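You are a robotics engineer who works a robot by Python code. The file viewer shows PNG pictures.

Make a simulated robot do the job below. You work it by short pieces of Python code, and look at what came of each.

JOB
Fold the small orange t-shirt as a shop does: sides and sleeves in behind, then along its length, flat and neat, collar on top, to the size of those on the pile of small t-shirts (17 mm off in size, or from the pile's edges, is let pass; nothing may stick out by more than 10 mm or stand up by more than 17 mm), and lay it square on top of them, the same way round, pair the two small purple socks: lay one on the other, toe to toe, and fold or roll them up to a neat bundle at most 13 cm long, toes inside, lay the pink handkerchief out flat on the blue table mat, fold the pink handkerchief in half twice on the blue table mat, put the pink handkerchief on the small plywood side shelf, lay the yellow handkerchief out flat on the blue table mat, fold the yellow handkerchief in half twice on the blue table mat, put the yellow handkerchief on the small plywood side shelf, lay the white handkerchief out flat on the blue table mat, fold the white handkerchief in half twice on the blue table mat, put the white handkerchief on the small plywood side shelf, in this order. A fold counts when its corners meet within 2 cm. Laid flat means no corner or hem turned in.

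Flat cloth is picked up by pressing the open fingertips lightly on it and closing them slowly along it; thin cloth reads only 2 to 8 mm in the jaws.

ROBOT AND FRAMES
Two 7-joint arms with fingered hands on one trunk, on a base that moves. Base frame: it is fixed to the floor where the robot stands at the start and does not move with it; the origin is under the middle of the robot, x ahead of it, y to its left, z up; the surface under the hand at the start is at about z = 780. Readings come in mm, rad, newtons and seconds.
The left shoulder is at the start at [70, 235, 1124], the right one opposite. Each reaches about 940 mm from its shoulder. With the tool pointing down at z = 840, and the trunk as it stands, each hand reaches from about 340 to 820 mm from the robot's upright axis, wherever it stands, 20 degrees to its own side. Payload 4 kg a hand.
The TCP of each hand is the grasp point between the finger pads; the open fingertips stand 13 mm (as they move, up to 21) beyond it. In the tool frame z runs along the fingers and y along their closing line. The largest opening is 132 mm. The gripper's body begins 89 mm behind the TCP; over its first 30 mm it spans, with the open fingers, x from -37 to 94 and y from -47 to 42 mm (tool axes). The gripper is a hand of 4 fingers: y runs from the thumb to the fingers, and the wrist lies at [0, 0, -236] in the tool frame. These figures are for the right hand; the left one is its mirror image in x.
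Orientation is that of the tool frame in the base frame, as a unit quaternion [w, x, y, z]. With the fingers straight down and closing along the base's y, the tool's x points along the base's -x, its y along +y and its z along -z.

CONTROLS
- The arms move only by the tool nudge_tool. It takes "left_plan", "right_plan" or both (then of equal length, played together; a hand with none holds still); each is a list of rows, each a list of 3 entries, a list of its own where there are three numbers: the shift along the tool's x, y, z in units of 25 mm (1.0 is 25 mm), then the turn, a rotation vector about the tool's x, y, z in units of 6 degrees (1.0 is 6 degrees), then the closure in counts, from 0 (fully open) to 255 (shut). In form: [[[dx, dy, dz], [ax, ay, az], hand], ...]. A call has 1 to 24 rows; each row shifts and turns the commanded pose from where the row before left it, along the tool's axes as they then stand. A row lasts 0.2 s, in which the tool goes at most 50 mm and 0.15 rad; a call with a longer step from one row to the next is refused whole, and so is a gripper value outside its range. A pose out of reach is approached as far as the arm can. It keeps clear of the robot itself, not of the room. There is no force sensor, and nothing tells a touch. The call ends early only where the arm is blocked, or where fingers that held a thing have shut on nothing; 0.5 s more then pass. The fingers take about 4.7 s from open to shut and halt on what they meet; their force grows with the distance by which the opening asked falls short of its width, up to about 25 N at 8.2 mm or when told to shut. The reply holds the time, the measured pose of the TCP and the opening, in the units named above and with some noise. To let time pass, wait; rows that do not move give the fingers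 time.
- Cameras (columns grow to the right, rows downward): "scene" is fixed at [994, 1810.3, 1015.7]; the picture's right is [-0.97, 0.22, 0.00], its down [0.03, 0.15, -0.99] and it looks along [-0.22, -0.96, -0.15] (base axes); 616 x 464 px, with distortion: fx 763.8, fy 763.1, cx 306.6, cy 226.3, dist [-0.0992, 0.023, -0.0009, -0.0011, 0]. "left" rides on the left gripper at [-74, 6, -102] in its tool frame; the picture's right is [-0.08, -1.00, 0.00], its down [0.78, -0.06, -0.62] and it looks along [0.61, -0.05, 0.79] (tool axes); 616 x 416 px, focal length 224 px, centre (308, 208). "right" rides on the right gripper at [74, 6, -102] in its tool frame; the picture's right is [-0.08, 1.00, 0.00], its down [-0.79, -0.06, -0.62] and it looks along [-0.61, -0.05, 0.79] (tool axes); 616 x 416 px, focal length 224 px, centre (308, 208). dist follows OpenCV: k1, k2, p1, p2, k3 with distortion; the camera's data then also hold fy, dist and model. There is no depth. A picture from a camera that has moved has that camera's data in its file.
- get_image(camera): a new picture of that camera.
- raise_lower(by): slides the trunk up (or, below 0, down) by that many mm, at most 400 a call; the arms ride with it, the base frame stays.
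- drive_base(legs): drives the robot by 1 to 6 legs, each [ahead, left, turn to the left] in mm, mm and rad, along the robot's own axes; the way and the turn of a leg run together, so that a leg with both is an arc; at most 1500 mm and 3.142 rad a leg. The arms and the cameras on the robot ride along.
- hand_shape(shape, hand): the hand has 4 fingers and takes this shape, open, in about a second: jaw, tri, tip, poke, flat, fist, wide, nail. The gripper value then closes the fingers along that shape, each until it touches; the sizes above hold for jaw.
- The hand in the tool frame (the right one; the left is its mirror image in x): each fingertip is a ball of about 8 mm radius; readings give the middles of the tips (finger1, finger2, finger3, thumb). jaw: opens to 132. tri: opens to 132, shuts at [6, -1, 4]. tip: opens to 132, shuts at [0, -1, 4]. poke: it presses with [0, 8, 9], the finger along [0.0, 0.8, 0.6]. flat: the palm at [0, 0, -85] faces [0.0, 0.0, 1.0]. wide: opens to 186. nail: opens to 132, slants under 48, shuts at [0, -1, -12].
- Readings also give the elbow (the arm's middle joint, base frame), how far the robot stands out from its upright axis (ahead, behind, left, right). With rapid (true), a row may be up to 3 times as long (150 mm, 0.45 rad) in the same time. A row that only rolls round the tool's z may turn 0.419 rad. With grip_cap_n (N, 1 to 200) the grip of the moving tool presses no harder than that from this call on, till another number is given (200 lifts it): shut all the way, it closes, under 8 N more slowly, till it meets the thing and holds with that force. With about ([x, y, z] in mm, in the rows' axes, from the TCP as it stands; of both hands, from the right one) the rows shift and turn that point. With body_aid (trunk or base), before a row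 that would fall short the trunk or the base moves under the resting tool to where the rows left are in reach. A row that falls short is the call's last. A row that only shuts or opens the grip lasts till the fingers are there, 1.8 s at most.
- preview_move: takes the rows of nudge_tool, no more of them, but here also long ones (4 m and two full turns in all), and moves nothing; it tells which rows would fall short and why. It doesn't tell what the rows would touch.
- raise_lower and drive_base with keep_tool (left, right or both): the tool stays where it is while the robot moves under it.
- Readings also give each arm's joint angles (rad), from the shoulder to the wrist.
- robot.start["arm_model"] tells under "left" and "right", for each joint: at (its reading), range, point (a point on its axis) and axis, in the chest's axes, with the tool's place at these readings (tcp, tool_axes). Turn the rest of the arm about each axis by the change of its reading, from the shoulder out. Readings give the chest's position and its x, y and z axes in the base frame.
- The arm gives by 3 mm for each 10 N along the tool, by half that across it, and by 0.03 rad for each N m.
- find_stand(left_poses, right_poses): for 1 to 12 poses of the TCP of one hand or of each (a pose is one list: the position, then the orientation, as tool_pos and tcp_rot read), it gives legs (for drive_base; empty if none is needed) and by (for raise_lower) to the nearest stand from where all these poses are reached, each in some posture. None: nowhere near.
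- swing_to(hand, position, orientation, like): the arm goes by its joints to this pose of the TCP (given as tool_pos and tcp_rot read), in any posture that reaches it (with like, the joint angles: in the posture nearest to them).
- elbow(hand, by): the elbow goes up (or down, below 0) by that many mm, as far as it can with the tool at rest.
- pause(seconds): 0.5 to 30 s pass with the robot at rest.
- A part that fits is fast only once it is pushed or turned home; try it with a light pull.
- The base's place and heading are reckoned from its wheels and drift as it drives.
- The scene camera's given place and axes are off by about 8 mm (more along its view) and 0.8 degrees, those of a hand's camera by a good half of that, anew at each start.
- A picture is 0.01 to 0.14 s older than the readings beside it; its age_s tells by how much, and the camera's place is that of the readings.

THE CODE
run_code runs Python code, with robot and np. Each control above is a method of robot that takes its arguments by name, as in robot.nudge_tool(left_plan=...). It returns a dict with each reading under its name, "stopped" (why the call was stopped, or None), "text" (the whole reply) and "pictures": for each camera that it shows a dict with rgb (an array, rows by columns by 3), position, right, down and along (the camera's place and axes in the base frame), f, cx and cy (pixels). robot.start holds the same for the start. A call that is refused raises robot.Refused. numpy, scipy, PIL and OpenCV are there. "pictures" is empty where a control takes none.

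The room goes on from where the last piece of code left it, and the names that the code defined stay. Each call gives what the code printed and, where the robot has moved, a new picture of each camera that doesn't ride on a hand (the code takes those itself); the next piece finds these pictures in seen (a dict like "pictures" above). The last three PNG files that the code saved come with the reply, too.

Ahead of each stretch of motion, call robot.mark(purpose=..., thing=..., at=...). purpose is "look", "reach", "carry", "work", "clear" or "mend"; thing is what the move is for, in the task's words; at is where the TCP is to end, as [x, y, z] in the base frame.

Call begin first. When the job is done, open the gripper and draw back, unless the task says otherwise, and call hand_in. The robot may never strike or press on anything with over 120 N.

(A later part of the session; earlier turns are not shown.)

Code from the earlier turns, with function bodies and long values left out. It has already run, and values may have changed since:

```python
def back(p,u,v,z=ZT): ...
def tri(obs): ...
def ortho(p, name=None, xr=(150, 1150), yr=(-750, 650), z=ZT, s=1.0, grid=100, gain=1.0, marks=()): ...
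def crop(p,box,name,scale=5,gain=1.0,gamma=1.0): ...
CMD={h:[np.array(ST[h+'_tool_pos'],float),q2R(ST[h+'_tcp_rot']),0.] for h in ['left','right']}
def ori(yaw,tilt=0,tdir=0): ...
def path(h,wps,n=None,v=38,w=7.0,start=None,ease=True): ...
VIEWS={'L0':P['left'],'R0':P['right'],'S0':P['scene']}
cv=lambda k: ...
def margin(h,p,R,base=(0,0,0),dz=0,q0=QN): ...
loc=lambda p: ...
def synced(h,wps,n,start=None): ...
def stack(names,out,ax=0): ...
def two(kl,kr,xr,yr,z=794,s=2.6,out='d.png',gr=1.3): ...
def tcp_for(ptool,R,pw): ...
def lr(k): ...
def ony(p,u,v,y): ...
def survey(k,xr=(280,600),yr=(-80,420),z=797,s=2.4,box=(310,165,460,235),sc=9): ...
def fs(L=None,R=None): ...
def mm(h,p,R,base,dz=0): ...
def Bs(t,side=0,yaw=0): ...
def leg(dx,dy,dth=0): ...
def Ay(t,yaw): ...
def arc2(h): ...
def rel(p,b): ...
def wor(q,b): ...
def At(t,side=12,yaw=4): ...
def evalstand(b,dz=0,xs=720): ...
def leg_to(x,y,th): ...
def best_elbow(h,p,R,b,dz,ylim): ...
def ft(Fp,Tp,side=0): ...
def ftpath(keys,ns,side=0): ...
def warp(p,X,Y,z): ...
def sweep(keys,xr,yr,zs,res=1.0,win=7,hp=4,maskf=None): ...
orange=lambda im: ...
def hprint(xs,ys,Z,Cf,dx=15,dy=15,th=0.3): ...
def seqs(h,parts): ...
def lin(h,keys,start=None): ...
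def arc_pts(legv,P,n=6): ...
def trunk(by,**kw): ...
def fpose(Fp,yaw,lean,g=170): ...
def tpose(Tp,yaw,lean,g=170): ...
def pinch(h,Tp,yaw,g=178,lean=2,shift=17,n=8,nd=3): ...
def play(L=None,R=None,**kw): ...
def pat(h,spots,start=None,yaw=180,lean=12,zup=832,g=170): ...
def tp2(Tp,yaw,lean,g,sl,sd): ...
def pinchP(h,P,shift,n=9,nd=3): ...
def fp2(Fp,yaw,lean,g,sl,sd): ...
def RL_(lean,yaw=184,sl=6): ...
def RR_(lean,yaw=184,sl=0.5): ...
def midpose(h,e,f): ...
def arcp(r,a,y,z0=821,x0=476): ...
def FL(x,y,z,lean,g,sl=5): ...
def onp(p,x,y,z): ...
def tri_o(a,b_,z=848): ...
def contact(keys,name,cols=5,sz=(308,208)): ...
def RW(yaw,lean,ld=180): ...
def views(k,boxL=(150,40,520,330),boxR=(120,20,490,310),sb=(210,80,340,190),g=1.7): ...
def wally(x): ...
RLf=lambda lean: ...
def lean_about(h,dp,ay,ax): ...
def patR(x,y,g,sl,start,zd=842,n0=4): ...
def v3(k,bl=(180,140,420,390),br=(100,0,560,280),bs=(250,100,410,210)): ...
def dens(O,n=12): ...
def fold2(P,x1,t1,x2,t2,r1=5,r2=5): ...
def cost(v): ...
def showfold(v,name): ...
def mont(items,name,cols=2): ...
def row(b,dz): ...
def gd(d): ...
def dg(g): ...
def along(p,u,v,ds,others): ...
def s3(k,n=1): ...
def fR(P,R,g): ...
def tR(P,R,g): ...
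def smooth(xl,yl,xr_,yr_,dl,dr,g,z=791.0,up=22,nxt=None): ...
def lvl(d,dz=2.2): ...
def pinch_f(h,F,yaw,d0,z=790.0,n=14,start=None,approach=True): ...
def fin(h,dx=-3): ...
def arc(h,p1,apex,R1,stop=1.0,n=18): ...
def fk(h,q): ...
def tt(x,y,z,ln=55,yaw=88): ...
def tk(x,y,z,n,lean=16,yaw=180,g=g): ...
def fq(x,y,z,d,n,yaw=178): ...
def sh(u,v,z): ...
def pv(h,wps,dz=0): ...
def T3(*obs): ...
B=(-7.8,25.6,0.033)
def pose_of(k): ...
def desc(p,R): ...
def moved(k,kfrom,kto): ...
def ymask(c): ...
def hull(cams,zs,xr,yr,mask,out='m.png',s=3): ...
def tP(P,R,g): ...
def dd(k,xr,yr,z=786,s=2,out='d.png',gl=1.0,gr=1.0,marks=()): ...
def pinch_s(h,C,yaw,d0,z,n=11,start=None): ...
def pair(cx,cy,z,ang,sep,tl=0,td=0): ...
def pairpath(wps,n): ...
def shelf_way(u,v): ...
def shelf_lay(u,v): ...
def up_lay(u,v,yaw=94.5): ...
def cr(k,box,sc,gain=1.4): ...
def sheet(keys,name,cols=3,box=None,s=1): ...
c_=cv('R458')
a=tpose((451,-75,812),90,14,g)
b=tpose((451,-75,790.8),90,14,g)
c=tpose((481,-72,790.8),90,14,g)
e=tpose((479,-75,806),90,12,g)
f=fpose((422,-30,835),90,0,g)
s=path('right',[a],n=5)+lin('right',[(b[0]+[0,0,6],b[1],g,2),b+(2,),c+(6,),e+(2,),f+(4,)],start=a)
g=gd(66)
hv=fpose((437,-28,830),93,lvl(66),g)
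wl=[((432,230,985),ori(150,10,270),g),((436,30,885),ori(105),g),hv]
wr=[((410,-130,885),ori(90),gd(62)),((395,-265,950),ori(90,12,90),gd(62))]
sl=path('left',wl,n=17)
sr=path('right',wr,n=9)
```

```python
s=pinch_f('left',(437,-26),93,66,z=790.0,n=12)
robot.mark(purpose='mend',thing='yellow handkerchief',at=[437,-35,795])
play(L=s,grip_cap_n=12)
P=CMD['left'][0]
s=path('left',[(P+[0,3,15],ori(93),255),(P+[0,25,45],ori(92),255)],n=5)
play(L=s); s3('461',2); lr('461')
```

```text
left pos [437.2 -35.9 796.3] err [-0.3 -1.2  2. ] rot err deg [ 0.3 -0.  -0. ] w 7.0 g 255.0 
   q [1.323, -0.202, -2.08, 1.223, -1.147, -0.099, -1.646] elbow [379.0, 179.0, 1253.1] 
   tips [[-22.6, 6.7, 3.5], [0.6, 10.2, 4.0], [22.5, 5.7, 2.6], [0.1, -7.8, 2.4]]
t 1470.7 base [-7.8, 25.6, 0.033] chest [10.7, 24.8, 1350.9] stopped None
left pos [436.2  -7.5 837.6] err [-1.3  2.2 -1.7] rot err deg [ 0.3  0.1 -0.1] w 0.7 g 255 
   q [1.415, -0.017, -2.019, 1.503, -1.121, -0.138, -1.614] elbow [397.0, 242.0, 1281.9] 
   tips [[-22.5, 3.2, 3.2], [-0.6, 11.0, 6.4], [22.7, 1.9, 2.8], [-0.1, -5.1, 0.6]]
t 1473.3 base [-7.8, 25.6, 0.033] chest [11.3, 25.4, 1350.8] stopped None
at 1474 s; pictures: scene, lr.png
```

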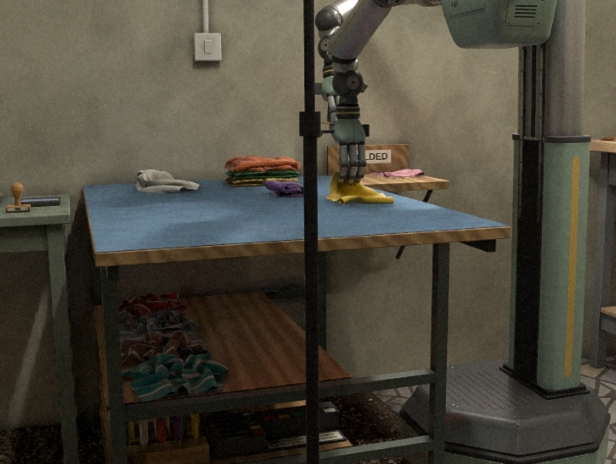

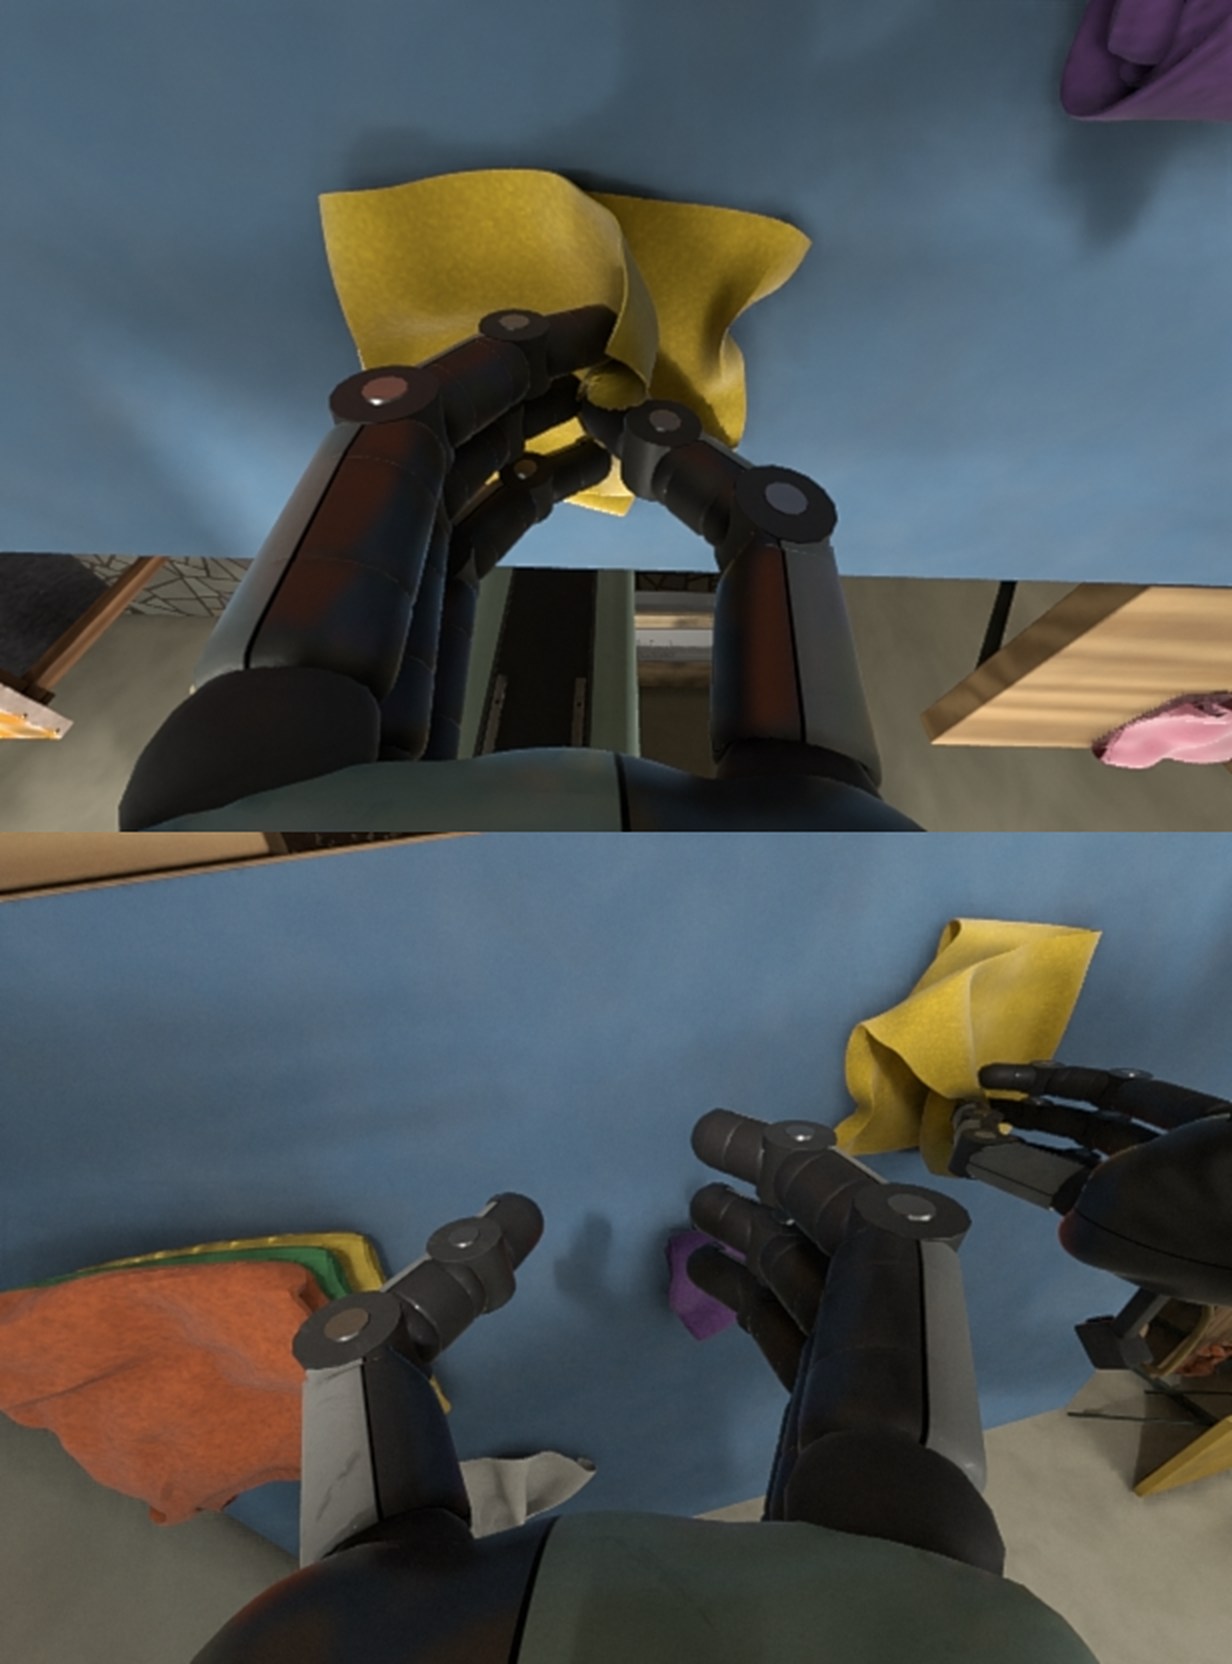

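```python
F=np.array([428,-35,795.0])
k0=fpose(F+[0,0,3],92,lvl(18,2.2),255)
s=path('left',[(k0[0]+[0,6,16],ori(92),255),k0],n=6)
keys=[fpose(F,92,lvl(d,3.0),gd(d))+(1,) for d in np.linspace(24,68,10)]+[fpose(F,92,lvl(68,3.0),gd(68))+(1,),fpose(F+[0,0,22],92,lvl(68,3.0),gd(68))+(3,)]
s+=lin('left',keys,start=k0)
robot.mark(purpose='mend',thing='yellow handkerchief',at=list(np.round(keys[-1][0])))
play(L=s); s3('462',2); lr('462'); dd('462',(300,540),(-160,140),z=787,s=3)
```

```text
left pos [427.9 -67.  818.8] err [-1.3  1.5 -1.7] rot err deg [ 0.2  0.1 -0.1] w 46.9 g 158.4090909090909 
   q [1.337, -0.225, -2.018, 1.255, -1.176, -0.113, -1.628] elbow [379.0, 171.0, 1259.0] 
   tips [[-23.3, 30.7, 4.6], [-0.6, 32.3, 4.1], [23.2, 31.9, 4.7], [0.0, -32.6, 2.5]]
t 1478.4 base [-7.8, 25.6, 0.033] chest [11.5, 24.6, 1350.4] stopped None
at 1478 s; pictures: scene, lr.png, d.png
```

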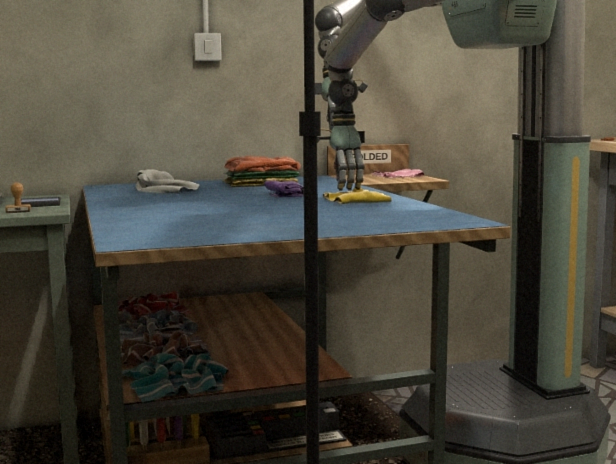

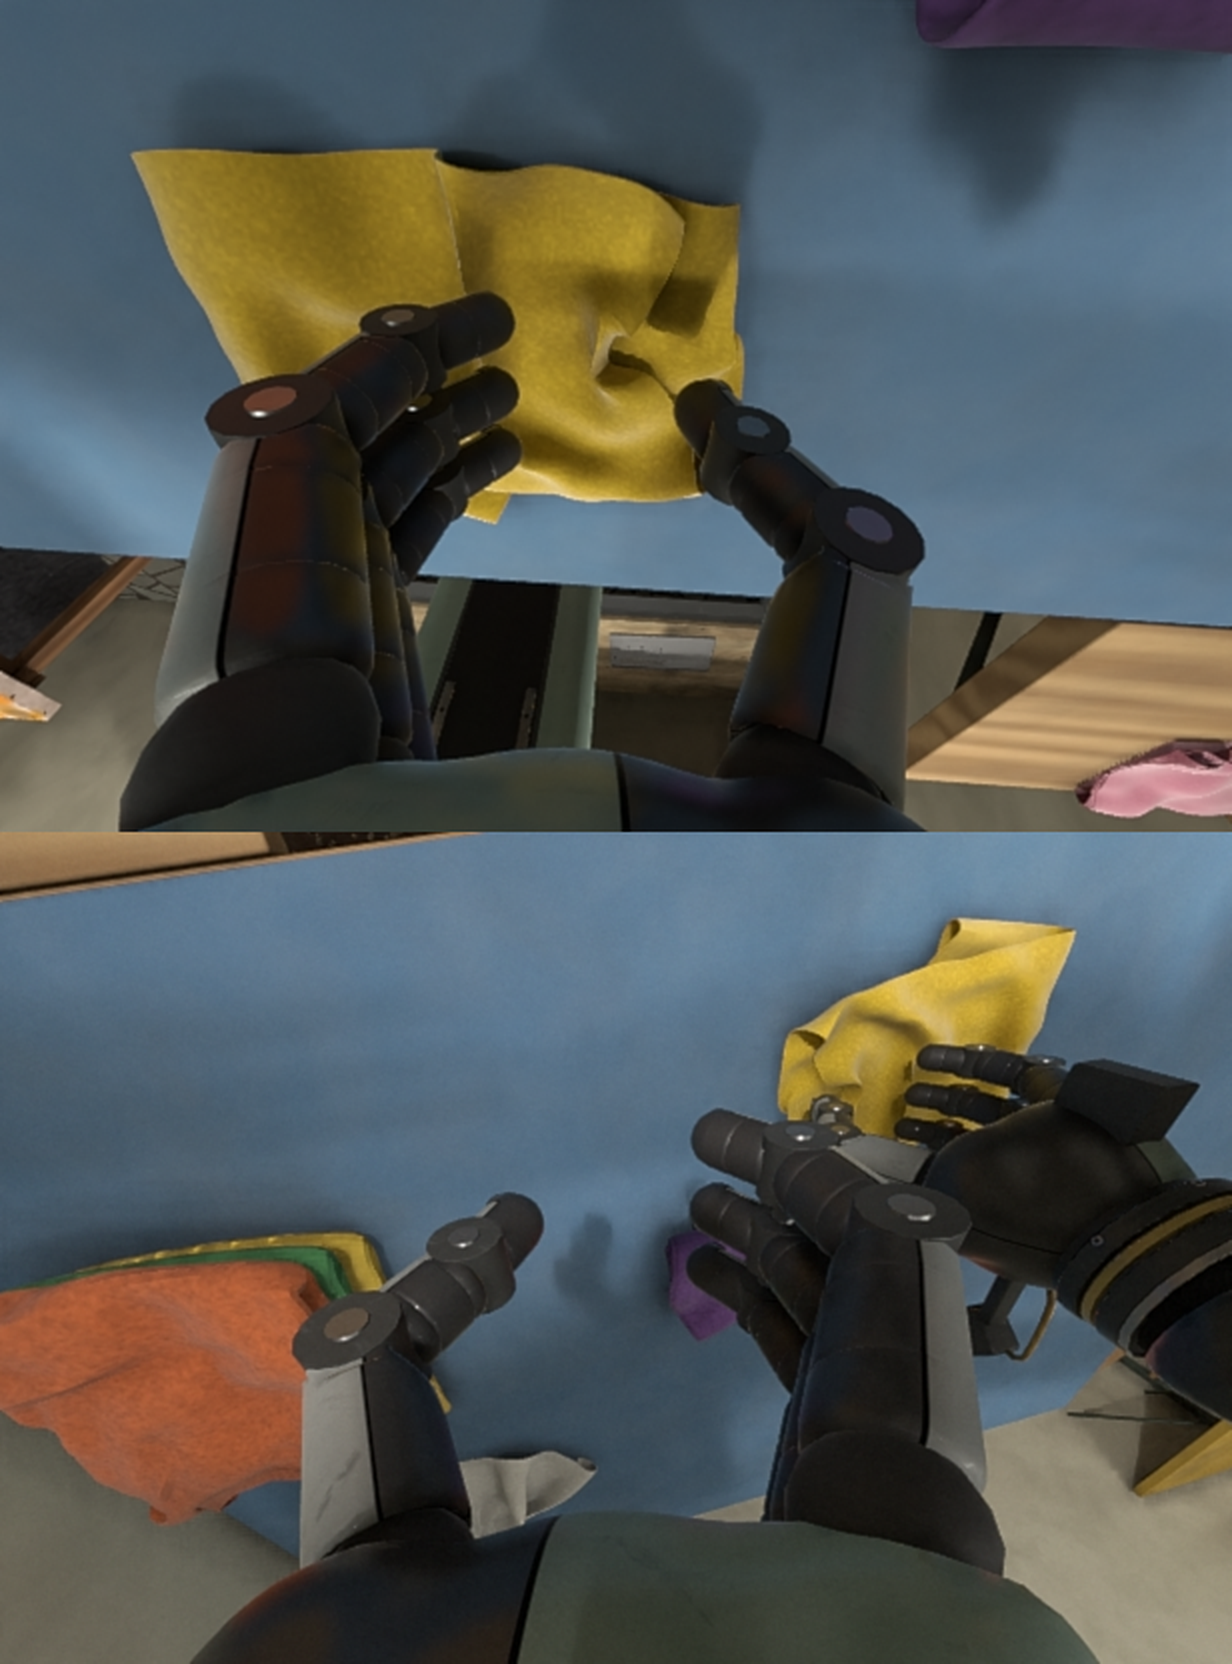

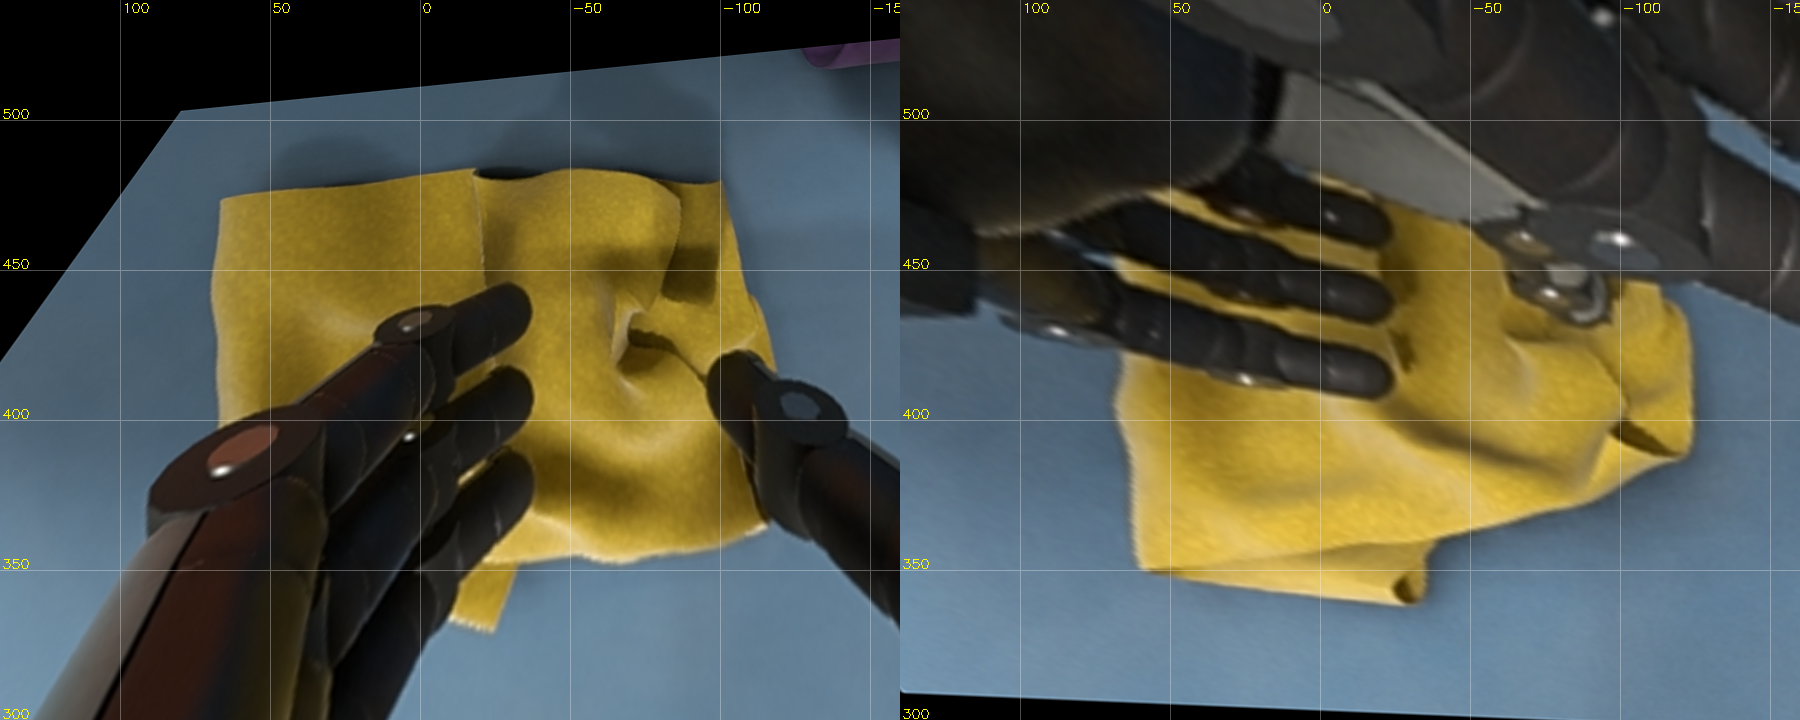

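```python
crop(VIEWS['L462'],(200,60,390,260),'c.png',scale=6,gain=1.3)
crop(VIEWS['R462'],(370,30,550,170),'e.png',scale=6,gain=1.1)
c_=cv('L462')
for uv in [(370,103),(342,112),(330,95),(318,165),(371,170)]: print(uv,np.round(back(c_,*uv,786),1),np.round(back(c_,*uv,795),1))
```

```text
(370, 103) [ 479.2 -101.2  786. ] [481.  -99.1 795. ]
(342, 112) [472.8 -86.8 786. ] [475.  -85.7 795. ]
(330, 95) [480.7 -78.6 786. ] [482.4 -78.  795. ]
(318, 165) [438.  -77.6 786. ] [442.6 -77.1 795. ]
(371, 170) [ 439.  -113.1  786. ] [ 443.4 -110.2  795. ]
at 1478 s; pictures: c.png, e.png
```

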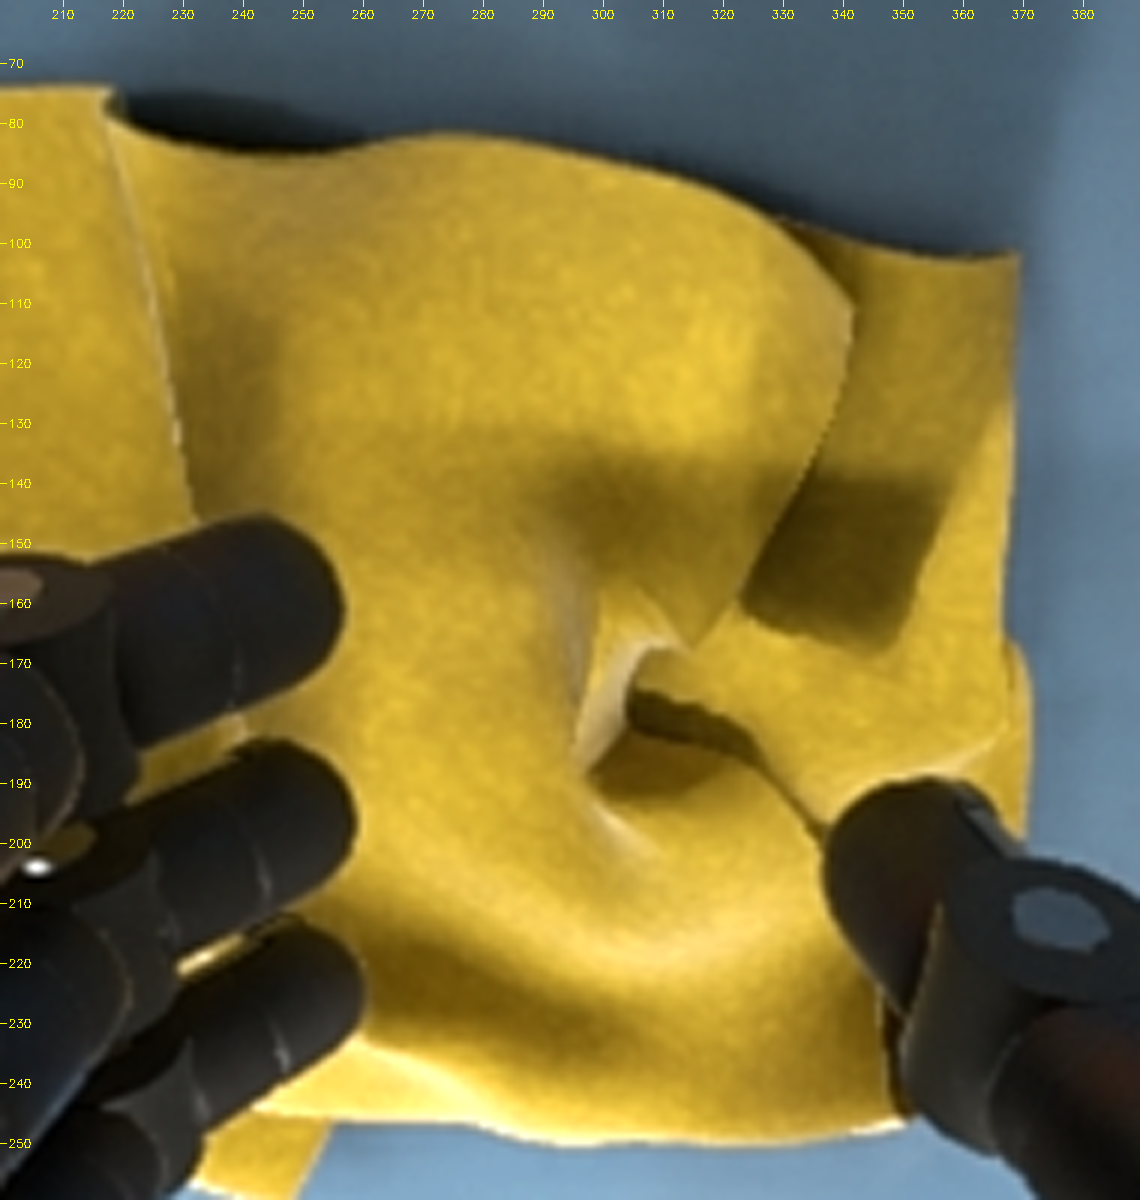

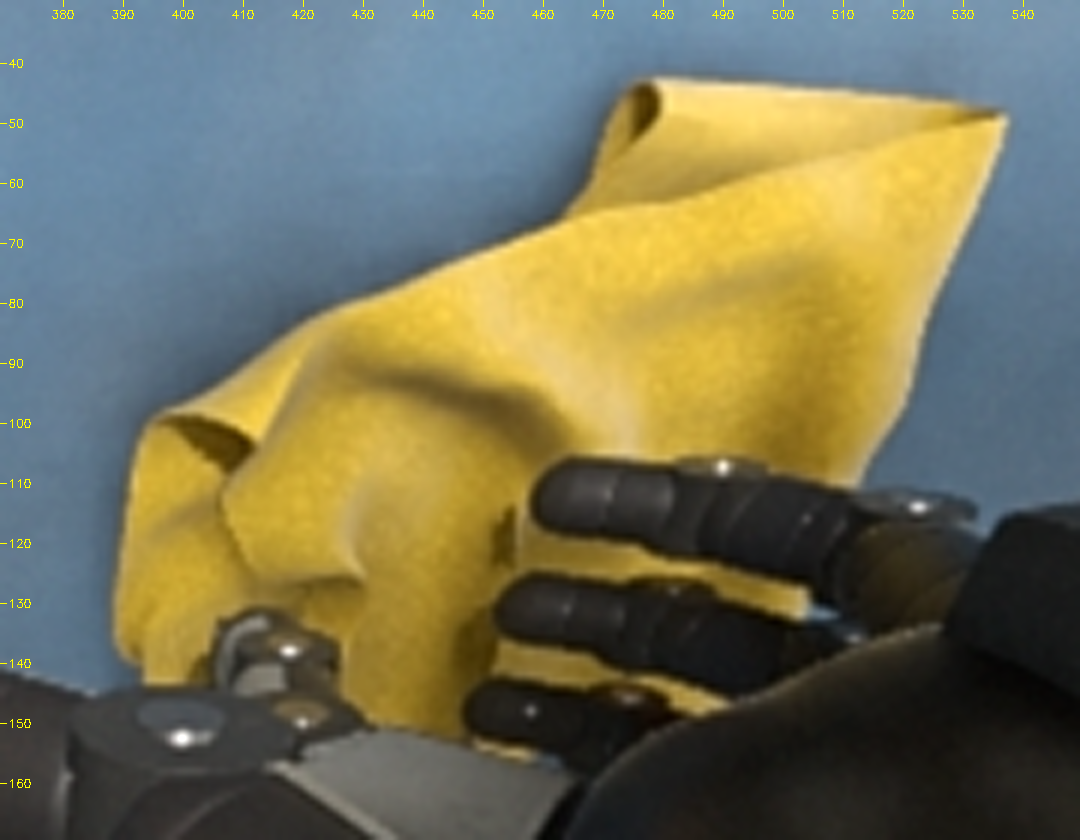

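```python
def ft(F,yaw,d,zf,zt,tz=3.0):
    return fpose((F[0],F[1],zf),yaw,lvl(d,zf-zt+5.0-tz),min(255,gd(d)))
def pinch2(h,F,yaw,d0,zf,zt,n=12,tz=3.0,stand='f',start=None):
    """F: where the standing digit(s) stand; stand 'f' fingers, 't' thumb"""
    e=np.array([np.cos(np.radians(yaw)),np.sin(np.radians(yaw))]); F=np.array(F[:2],float)
    K=lambda d,up=0: ft(F if stand=='f' else F+e*d,yaw,d,zf+up,zt+up,tz)
    a=K(d0,16); s=path(h,[a],n=max(4,int(np.linalg.norm((start or CMD[h])[0]-a[0])/25)+2),start=start)
    keys=[K(d0,6)+(1,),K(d0)+(2,),K(d0)+(1,)]+[K(d0+(18-d0)*i/n)+(1,) for i in range(1,n+1)]
    keys.append(keys[-1][:3]+(3,))
    return s+lin(h,keys,start=a)
s=pinch2('left',(459,-27),90,49,792.0,790.8,n=9,tz=2.5)
robot.mark(purpose='mend',thing='yellow handkerchief',at=[445,10,875])
play(L=s,grip_cap_n=11,quiet=True)
P=CMD['left'][0]
sl=path('left',[(P+[0,3,22],ori(90),255),((450,-12,850),ori(100,15,270),255),((445,12,875),ori(115,35,270),255)],n=10)
sr=path('right',[((400,-250,945),ori(150,6,90),gd(60))],n=10)
play(L=sl,R=sr); s3('463',2); lr('463')
```

```text
left pos [443.6  14.9 874.3] err [-1.4  2.9 -0.7] rot err deg [0.1 0.  0.1] w 3.1 g 255 
   q [1.206, 0.59, -1.785, 1.805, -0.665, -0.103, -1.703] elbow [333.0, 442.1, 1234.0] 
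   tips [[-23.1, 3.4, 3.2], [-0.4, 11.1, 5.6], [23.0, 3.9, 2.9], [0.3, -5.5, 1.5]]
right pos [ 399.2 -250.   944.5] err [-0.8  0.  -0.5] rot err deg [-0.1  0.5 -0.1] w 42.3 g 173.86363636363637 
   q [1.754, 1.148, -2.128, 2.21, -1.117, -0.119, -0.014] elbow [249.0, -506.1, 1364.0] 
   tips [[23.2, 28.7, 5.1], [0.3, 30.2, 6.6], [-23.4, 29.2, 4.8], [0.6, -31.0, 2.2]]
t 1485.4 base [-7.8, 25.6, 0.033] chest [11.7, 26.5, 1350.7] stopped None
at 1486 s; pictures: scene, lr.png
```

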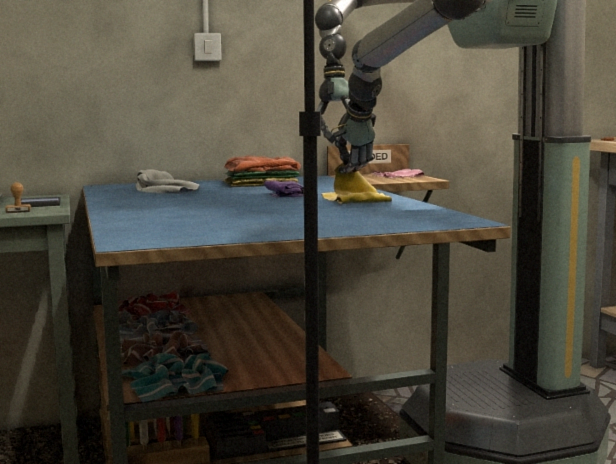

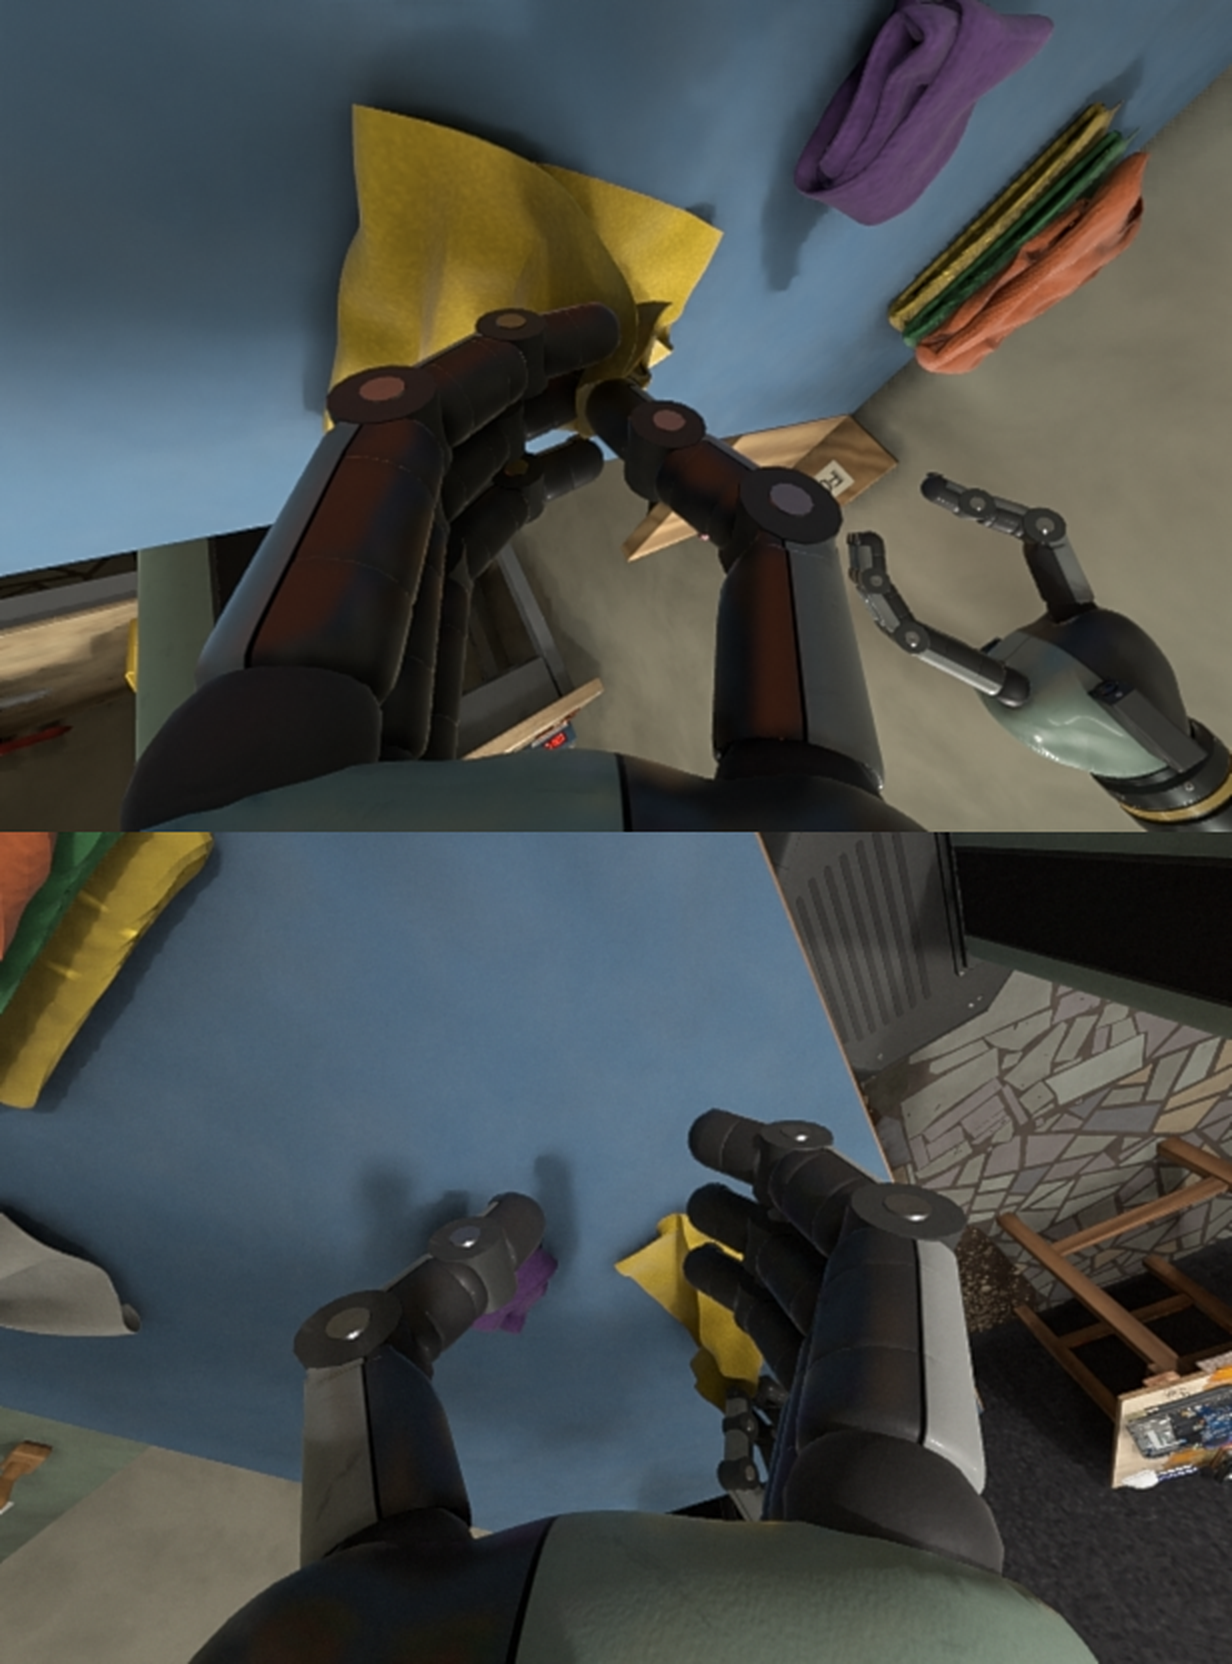

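```python
print(tri([(cv('L463'),361,116),(cv('R463'),307,217)]))
print(back(cv('L463'),361,116,786),back(cv('R463'),307,217,786))
dd('463',(350,560),(-190,90),z=786,s=3)
crop(VIEWS['L463'],(250,60,380,230),'c.png',scale=6,gain=1.3)
for yaw in (250,270): 
    print(yaw,mm('right',(460,-85,795),ori(yaw),B),pv('right',[((430,-170,900),ori(210),170),((460,-90,830),ori(yaw),170),((460,-75,796),ori(yaw),170)]))
```

```text
(array([ 484.2, -101.9,  790. ]), [array([ 1.2, -0.9]), array([ 0.8, -0.3])])
[ 482.1 -106.4  786. ] [487.6 -98.6 786. ]
250 0.35 every row is in reach
270 0.35 every row is in reach
at 1486 s; pictures: scene, d.png, c.png
```

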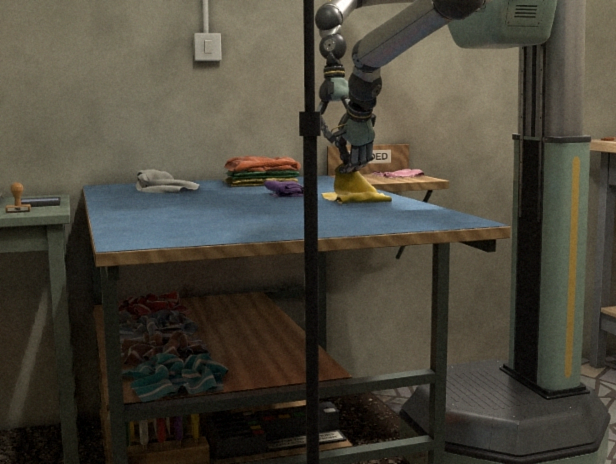

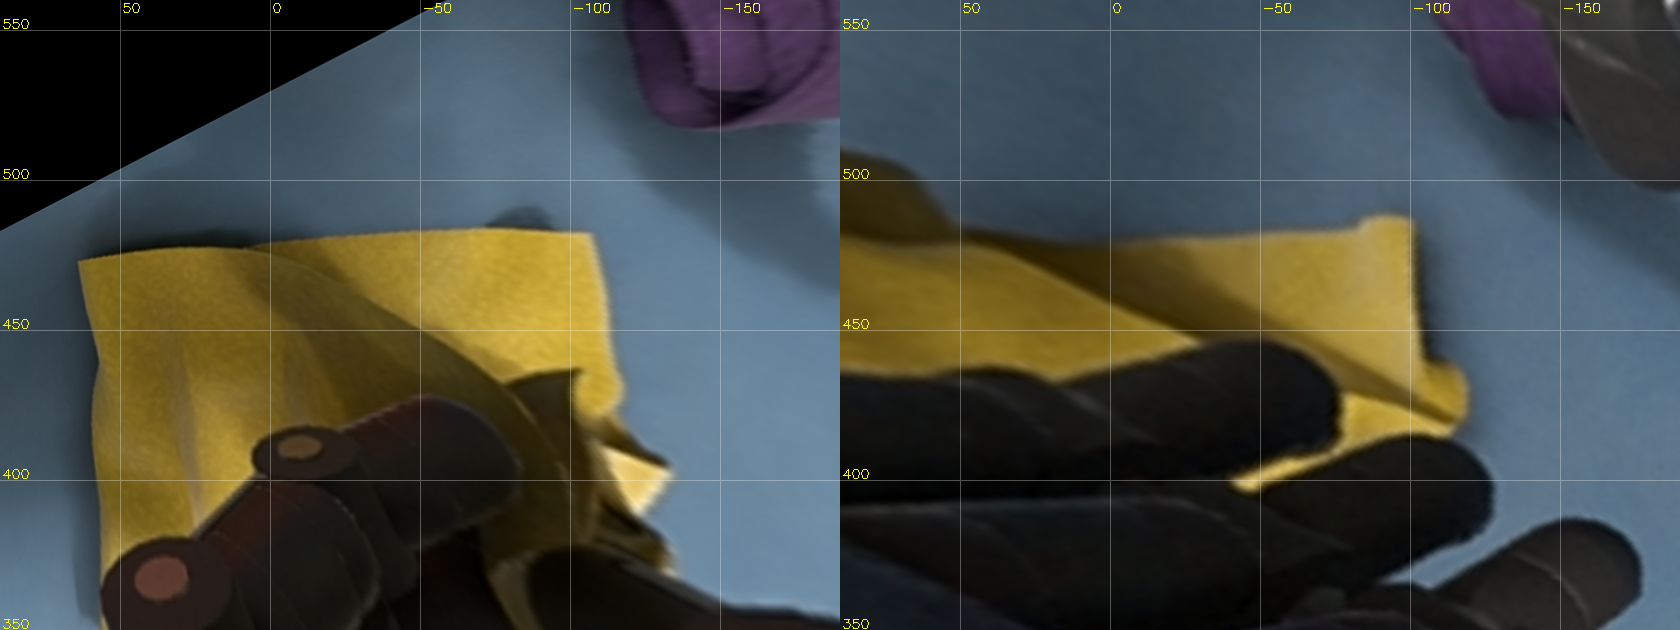

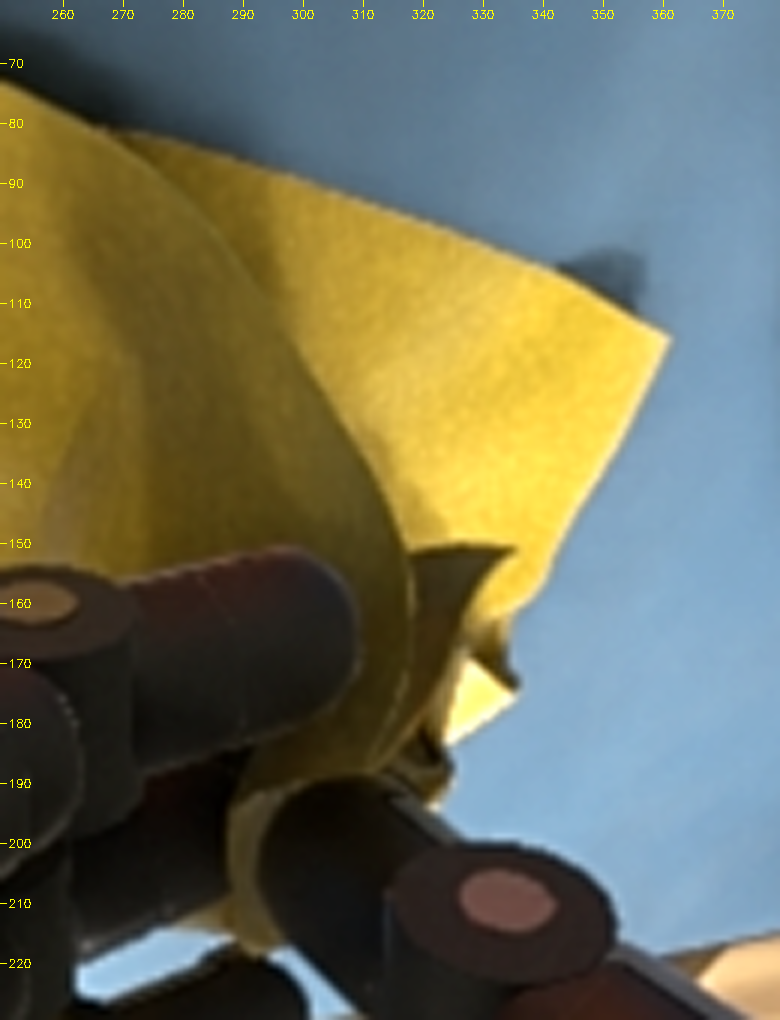

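```python
g=gd(64)
a=ft((464,-124),270,64,790+16,790.5+16,2.5)
sr=path('right',[((430,-180,900),ori(205),g),((458,-110,845),ori(260),g),a],n=17)
s2=pinch2('right',(464,-60),270,64,790.2,790.5,n=12,tz=2.5,stand='t',start=a)[4:]
robot.mark(purpose='mend',thing='yellow handkerchief',at=[464,-69,795])
play(R=sr+s2,grip_cap_n=11,quiet=True)
P=CMD['right'][0]
sr=path('right',[(P+[0,-2,20],ori(270),255),((468,-75,860),ori(255),255)],n=6)
sl=path('left',[((447,35,890),ori(125,30,270),255)],n=6)
play(L=sl,R=sr); s3('464',2); lr('464')
```

```text
left pos [445.6  37.6 889.2] err [-1.4  2.6 -0.8] rot err deg [0.3 0.1 0.1] w 0.3 g 255 
   q [1.25, 0.602, -1.747, 1.85, -0.806, -0.136, -1.466] elbow [336.1, 445.9, 1248.1] 
   tips [[-23.0, 2.0, 3.2], [0.5, 11.5, 6.0], [23.1, 3.6, 2.4], [-0.3, -5.0, 0.9]]
right pos [466.6 -74.9 859. ] err [-1.4  0.1 -1. ] rot err deg [-0.1  0.2  0.3] w 0.3 g 255 
   q [1.48, 0.45, -2.016, 1.773, -1.108, -0.185, -1.55] elbow [398.1, -319.9, 1305.9] 
   tips [[23.5, 3.9, 2.7], [0.1, 12.3, 5.7], [-23.0, 2.7, 2.8], [0.0, -4.6, 1.9]]
t 1496.9 base [-7.8, 25.6, 0.033] chest [12.3, 27.8, 1350.5] stopped None
at 1498 s; pictures: scene, lr.png
```

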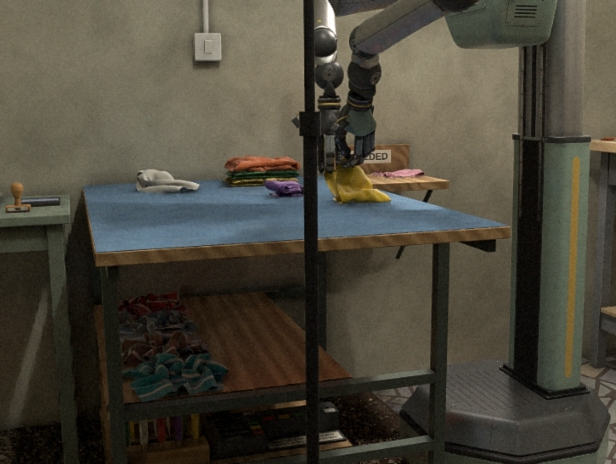

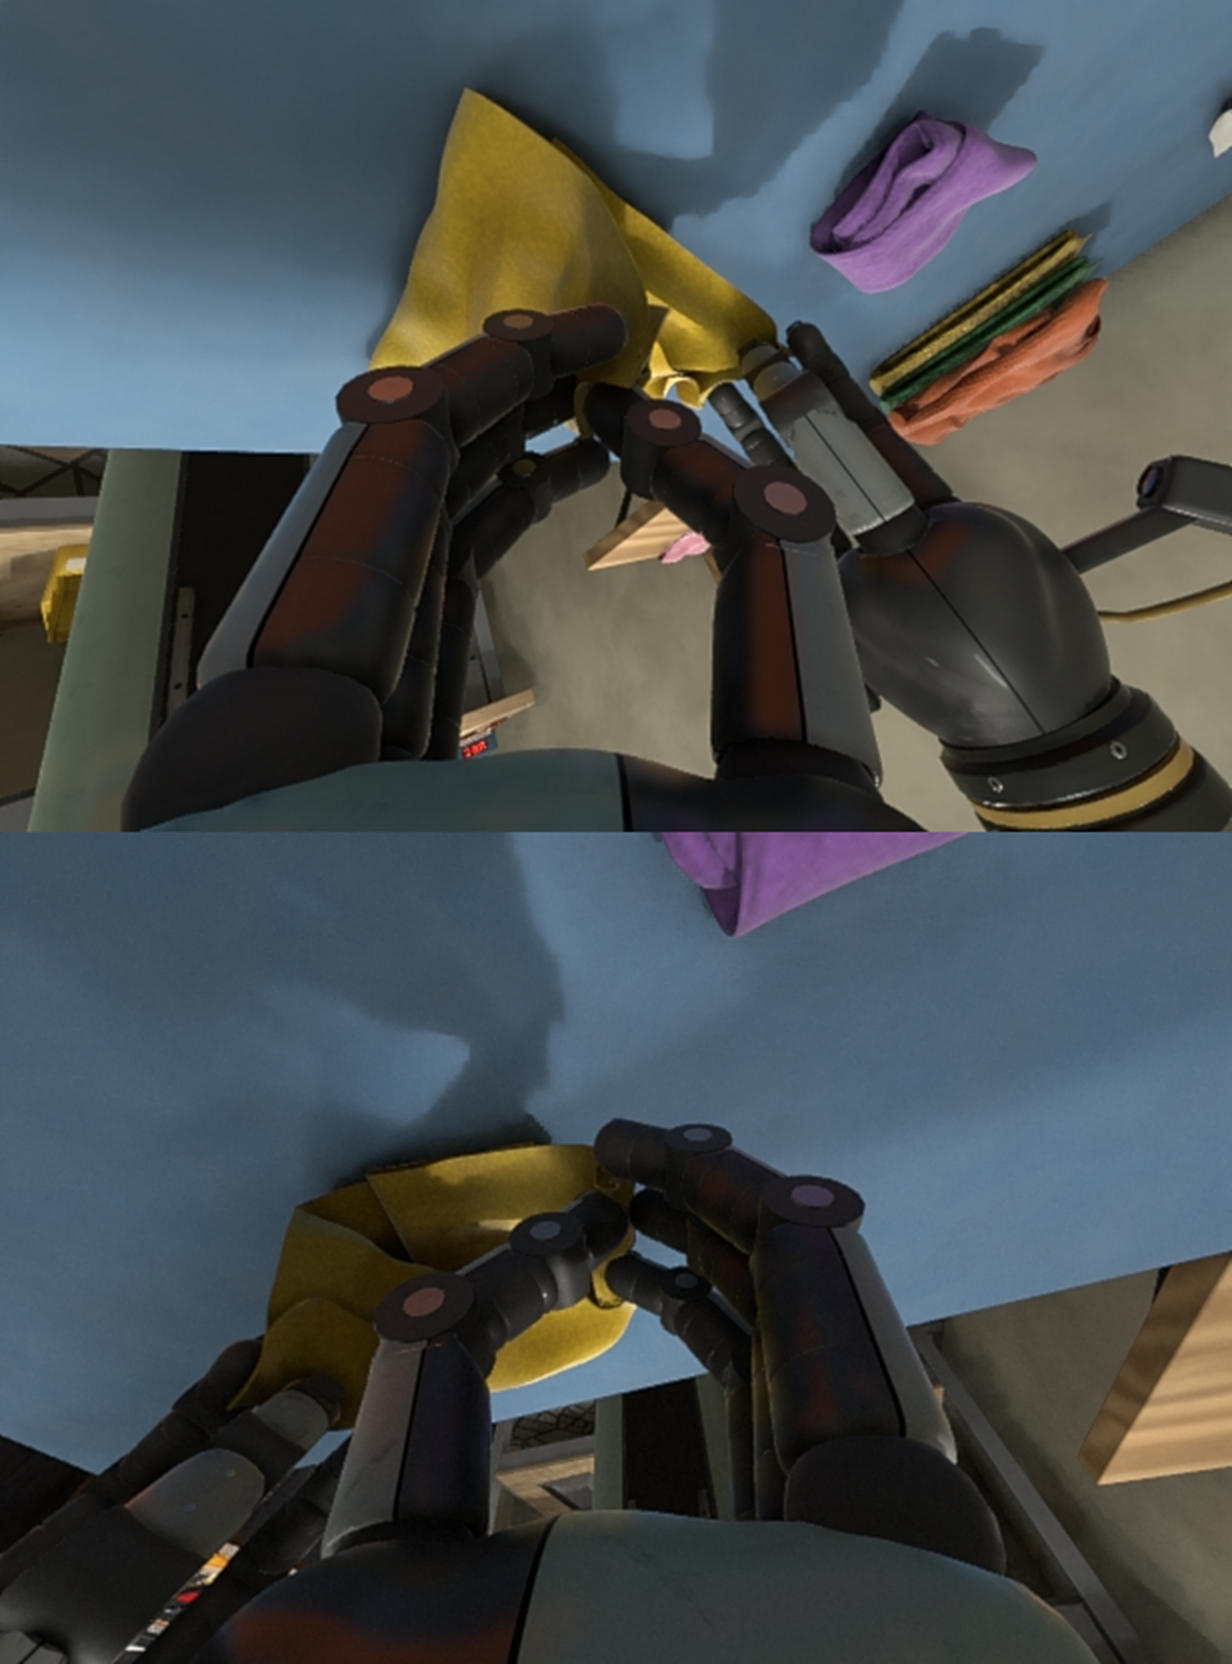

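```python
wl=[((470,105,970),ori(150,15,270),255),((545,175,1055),ori(172,4,270),255),((625,206,1085),ori(180),255)]
wr=[((485,-45,960),ori(222),255),((550,-22,1053),ori(192),255),((625,-14,1085),ori(180),255)]
sl=path('left',wl,n=16,w=1e3); sr=path('right',wr,n=16,w=1e3)
robot.mark(purpose='mend',thing='yellow handkerchief',at=[625,96,1085])
play(L=sl,R=sr); s3('465',2); lr('465')
```

```text
left pos [ 625.6  206.5 1084.9] err [ 0.6  0.5 -0.1] rot err deg [ 0.  -0.2 -0.4] w 0.0 g 255 
   q [1.955, 0.342, -2.087, 1.349, -1.265, 0.419, -0.63] elbow [370.0, 367.1, 1461.0] 
   tips [[-22.7, 0.2, 2.8], [-0.2, 12.0, 7.8], [22.7, 1.9, 3.4], [0.1, -4.2, 1.9]]
right pos [ 625.4  -11.4 1085.4] err [0.4 2.6 0.4] rot err deg [0.1 0.4 0.2] w 0.7 g 255 
   q [1.92, 0.136, -2.032, 1.243, -1.286, 0.45, -0.447] elbow [404.1, -214.0, 1455.1] 
   tips [[23.5, 3.9, 2.7], [0.1, 12.3, 5.7], [-22.3, 3.6, 3.5], [0.0, -4.6, 1.9]]
t 1502.1 base [-7.7, 25.6, 0.033] chest [13.5, 28.5, 1350.4] stopped None
at 1504 s; pictures: scene, lr.png
```

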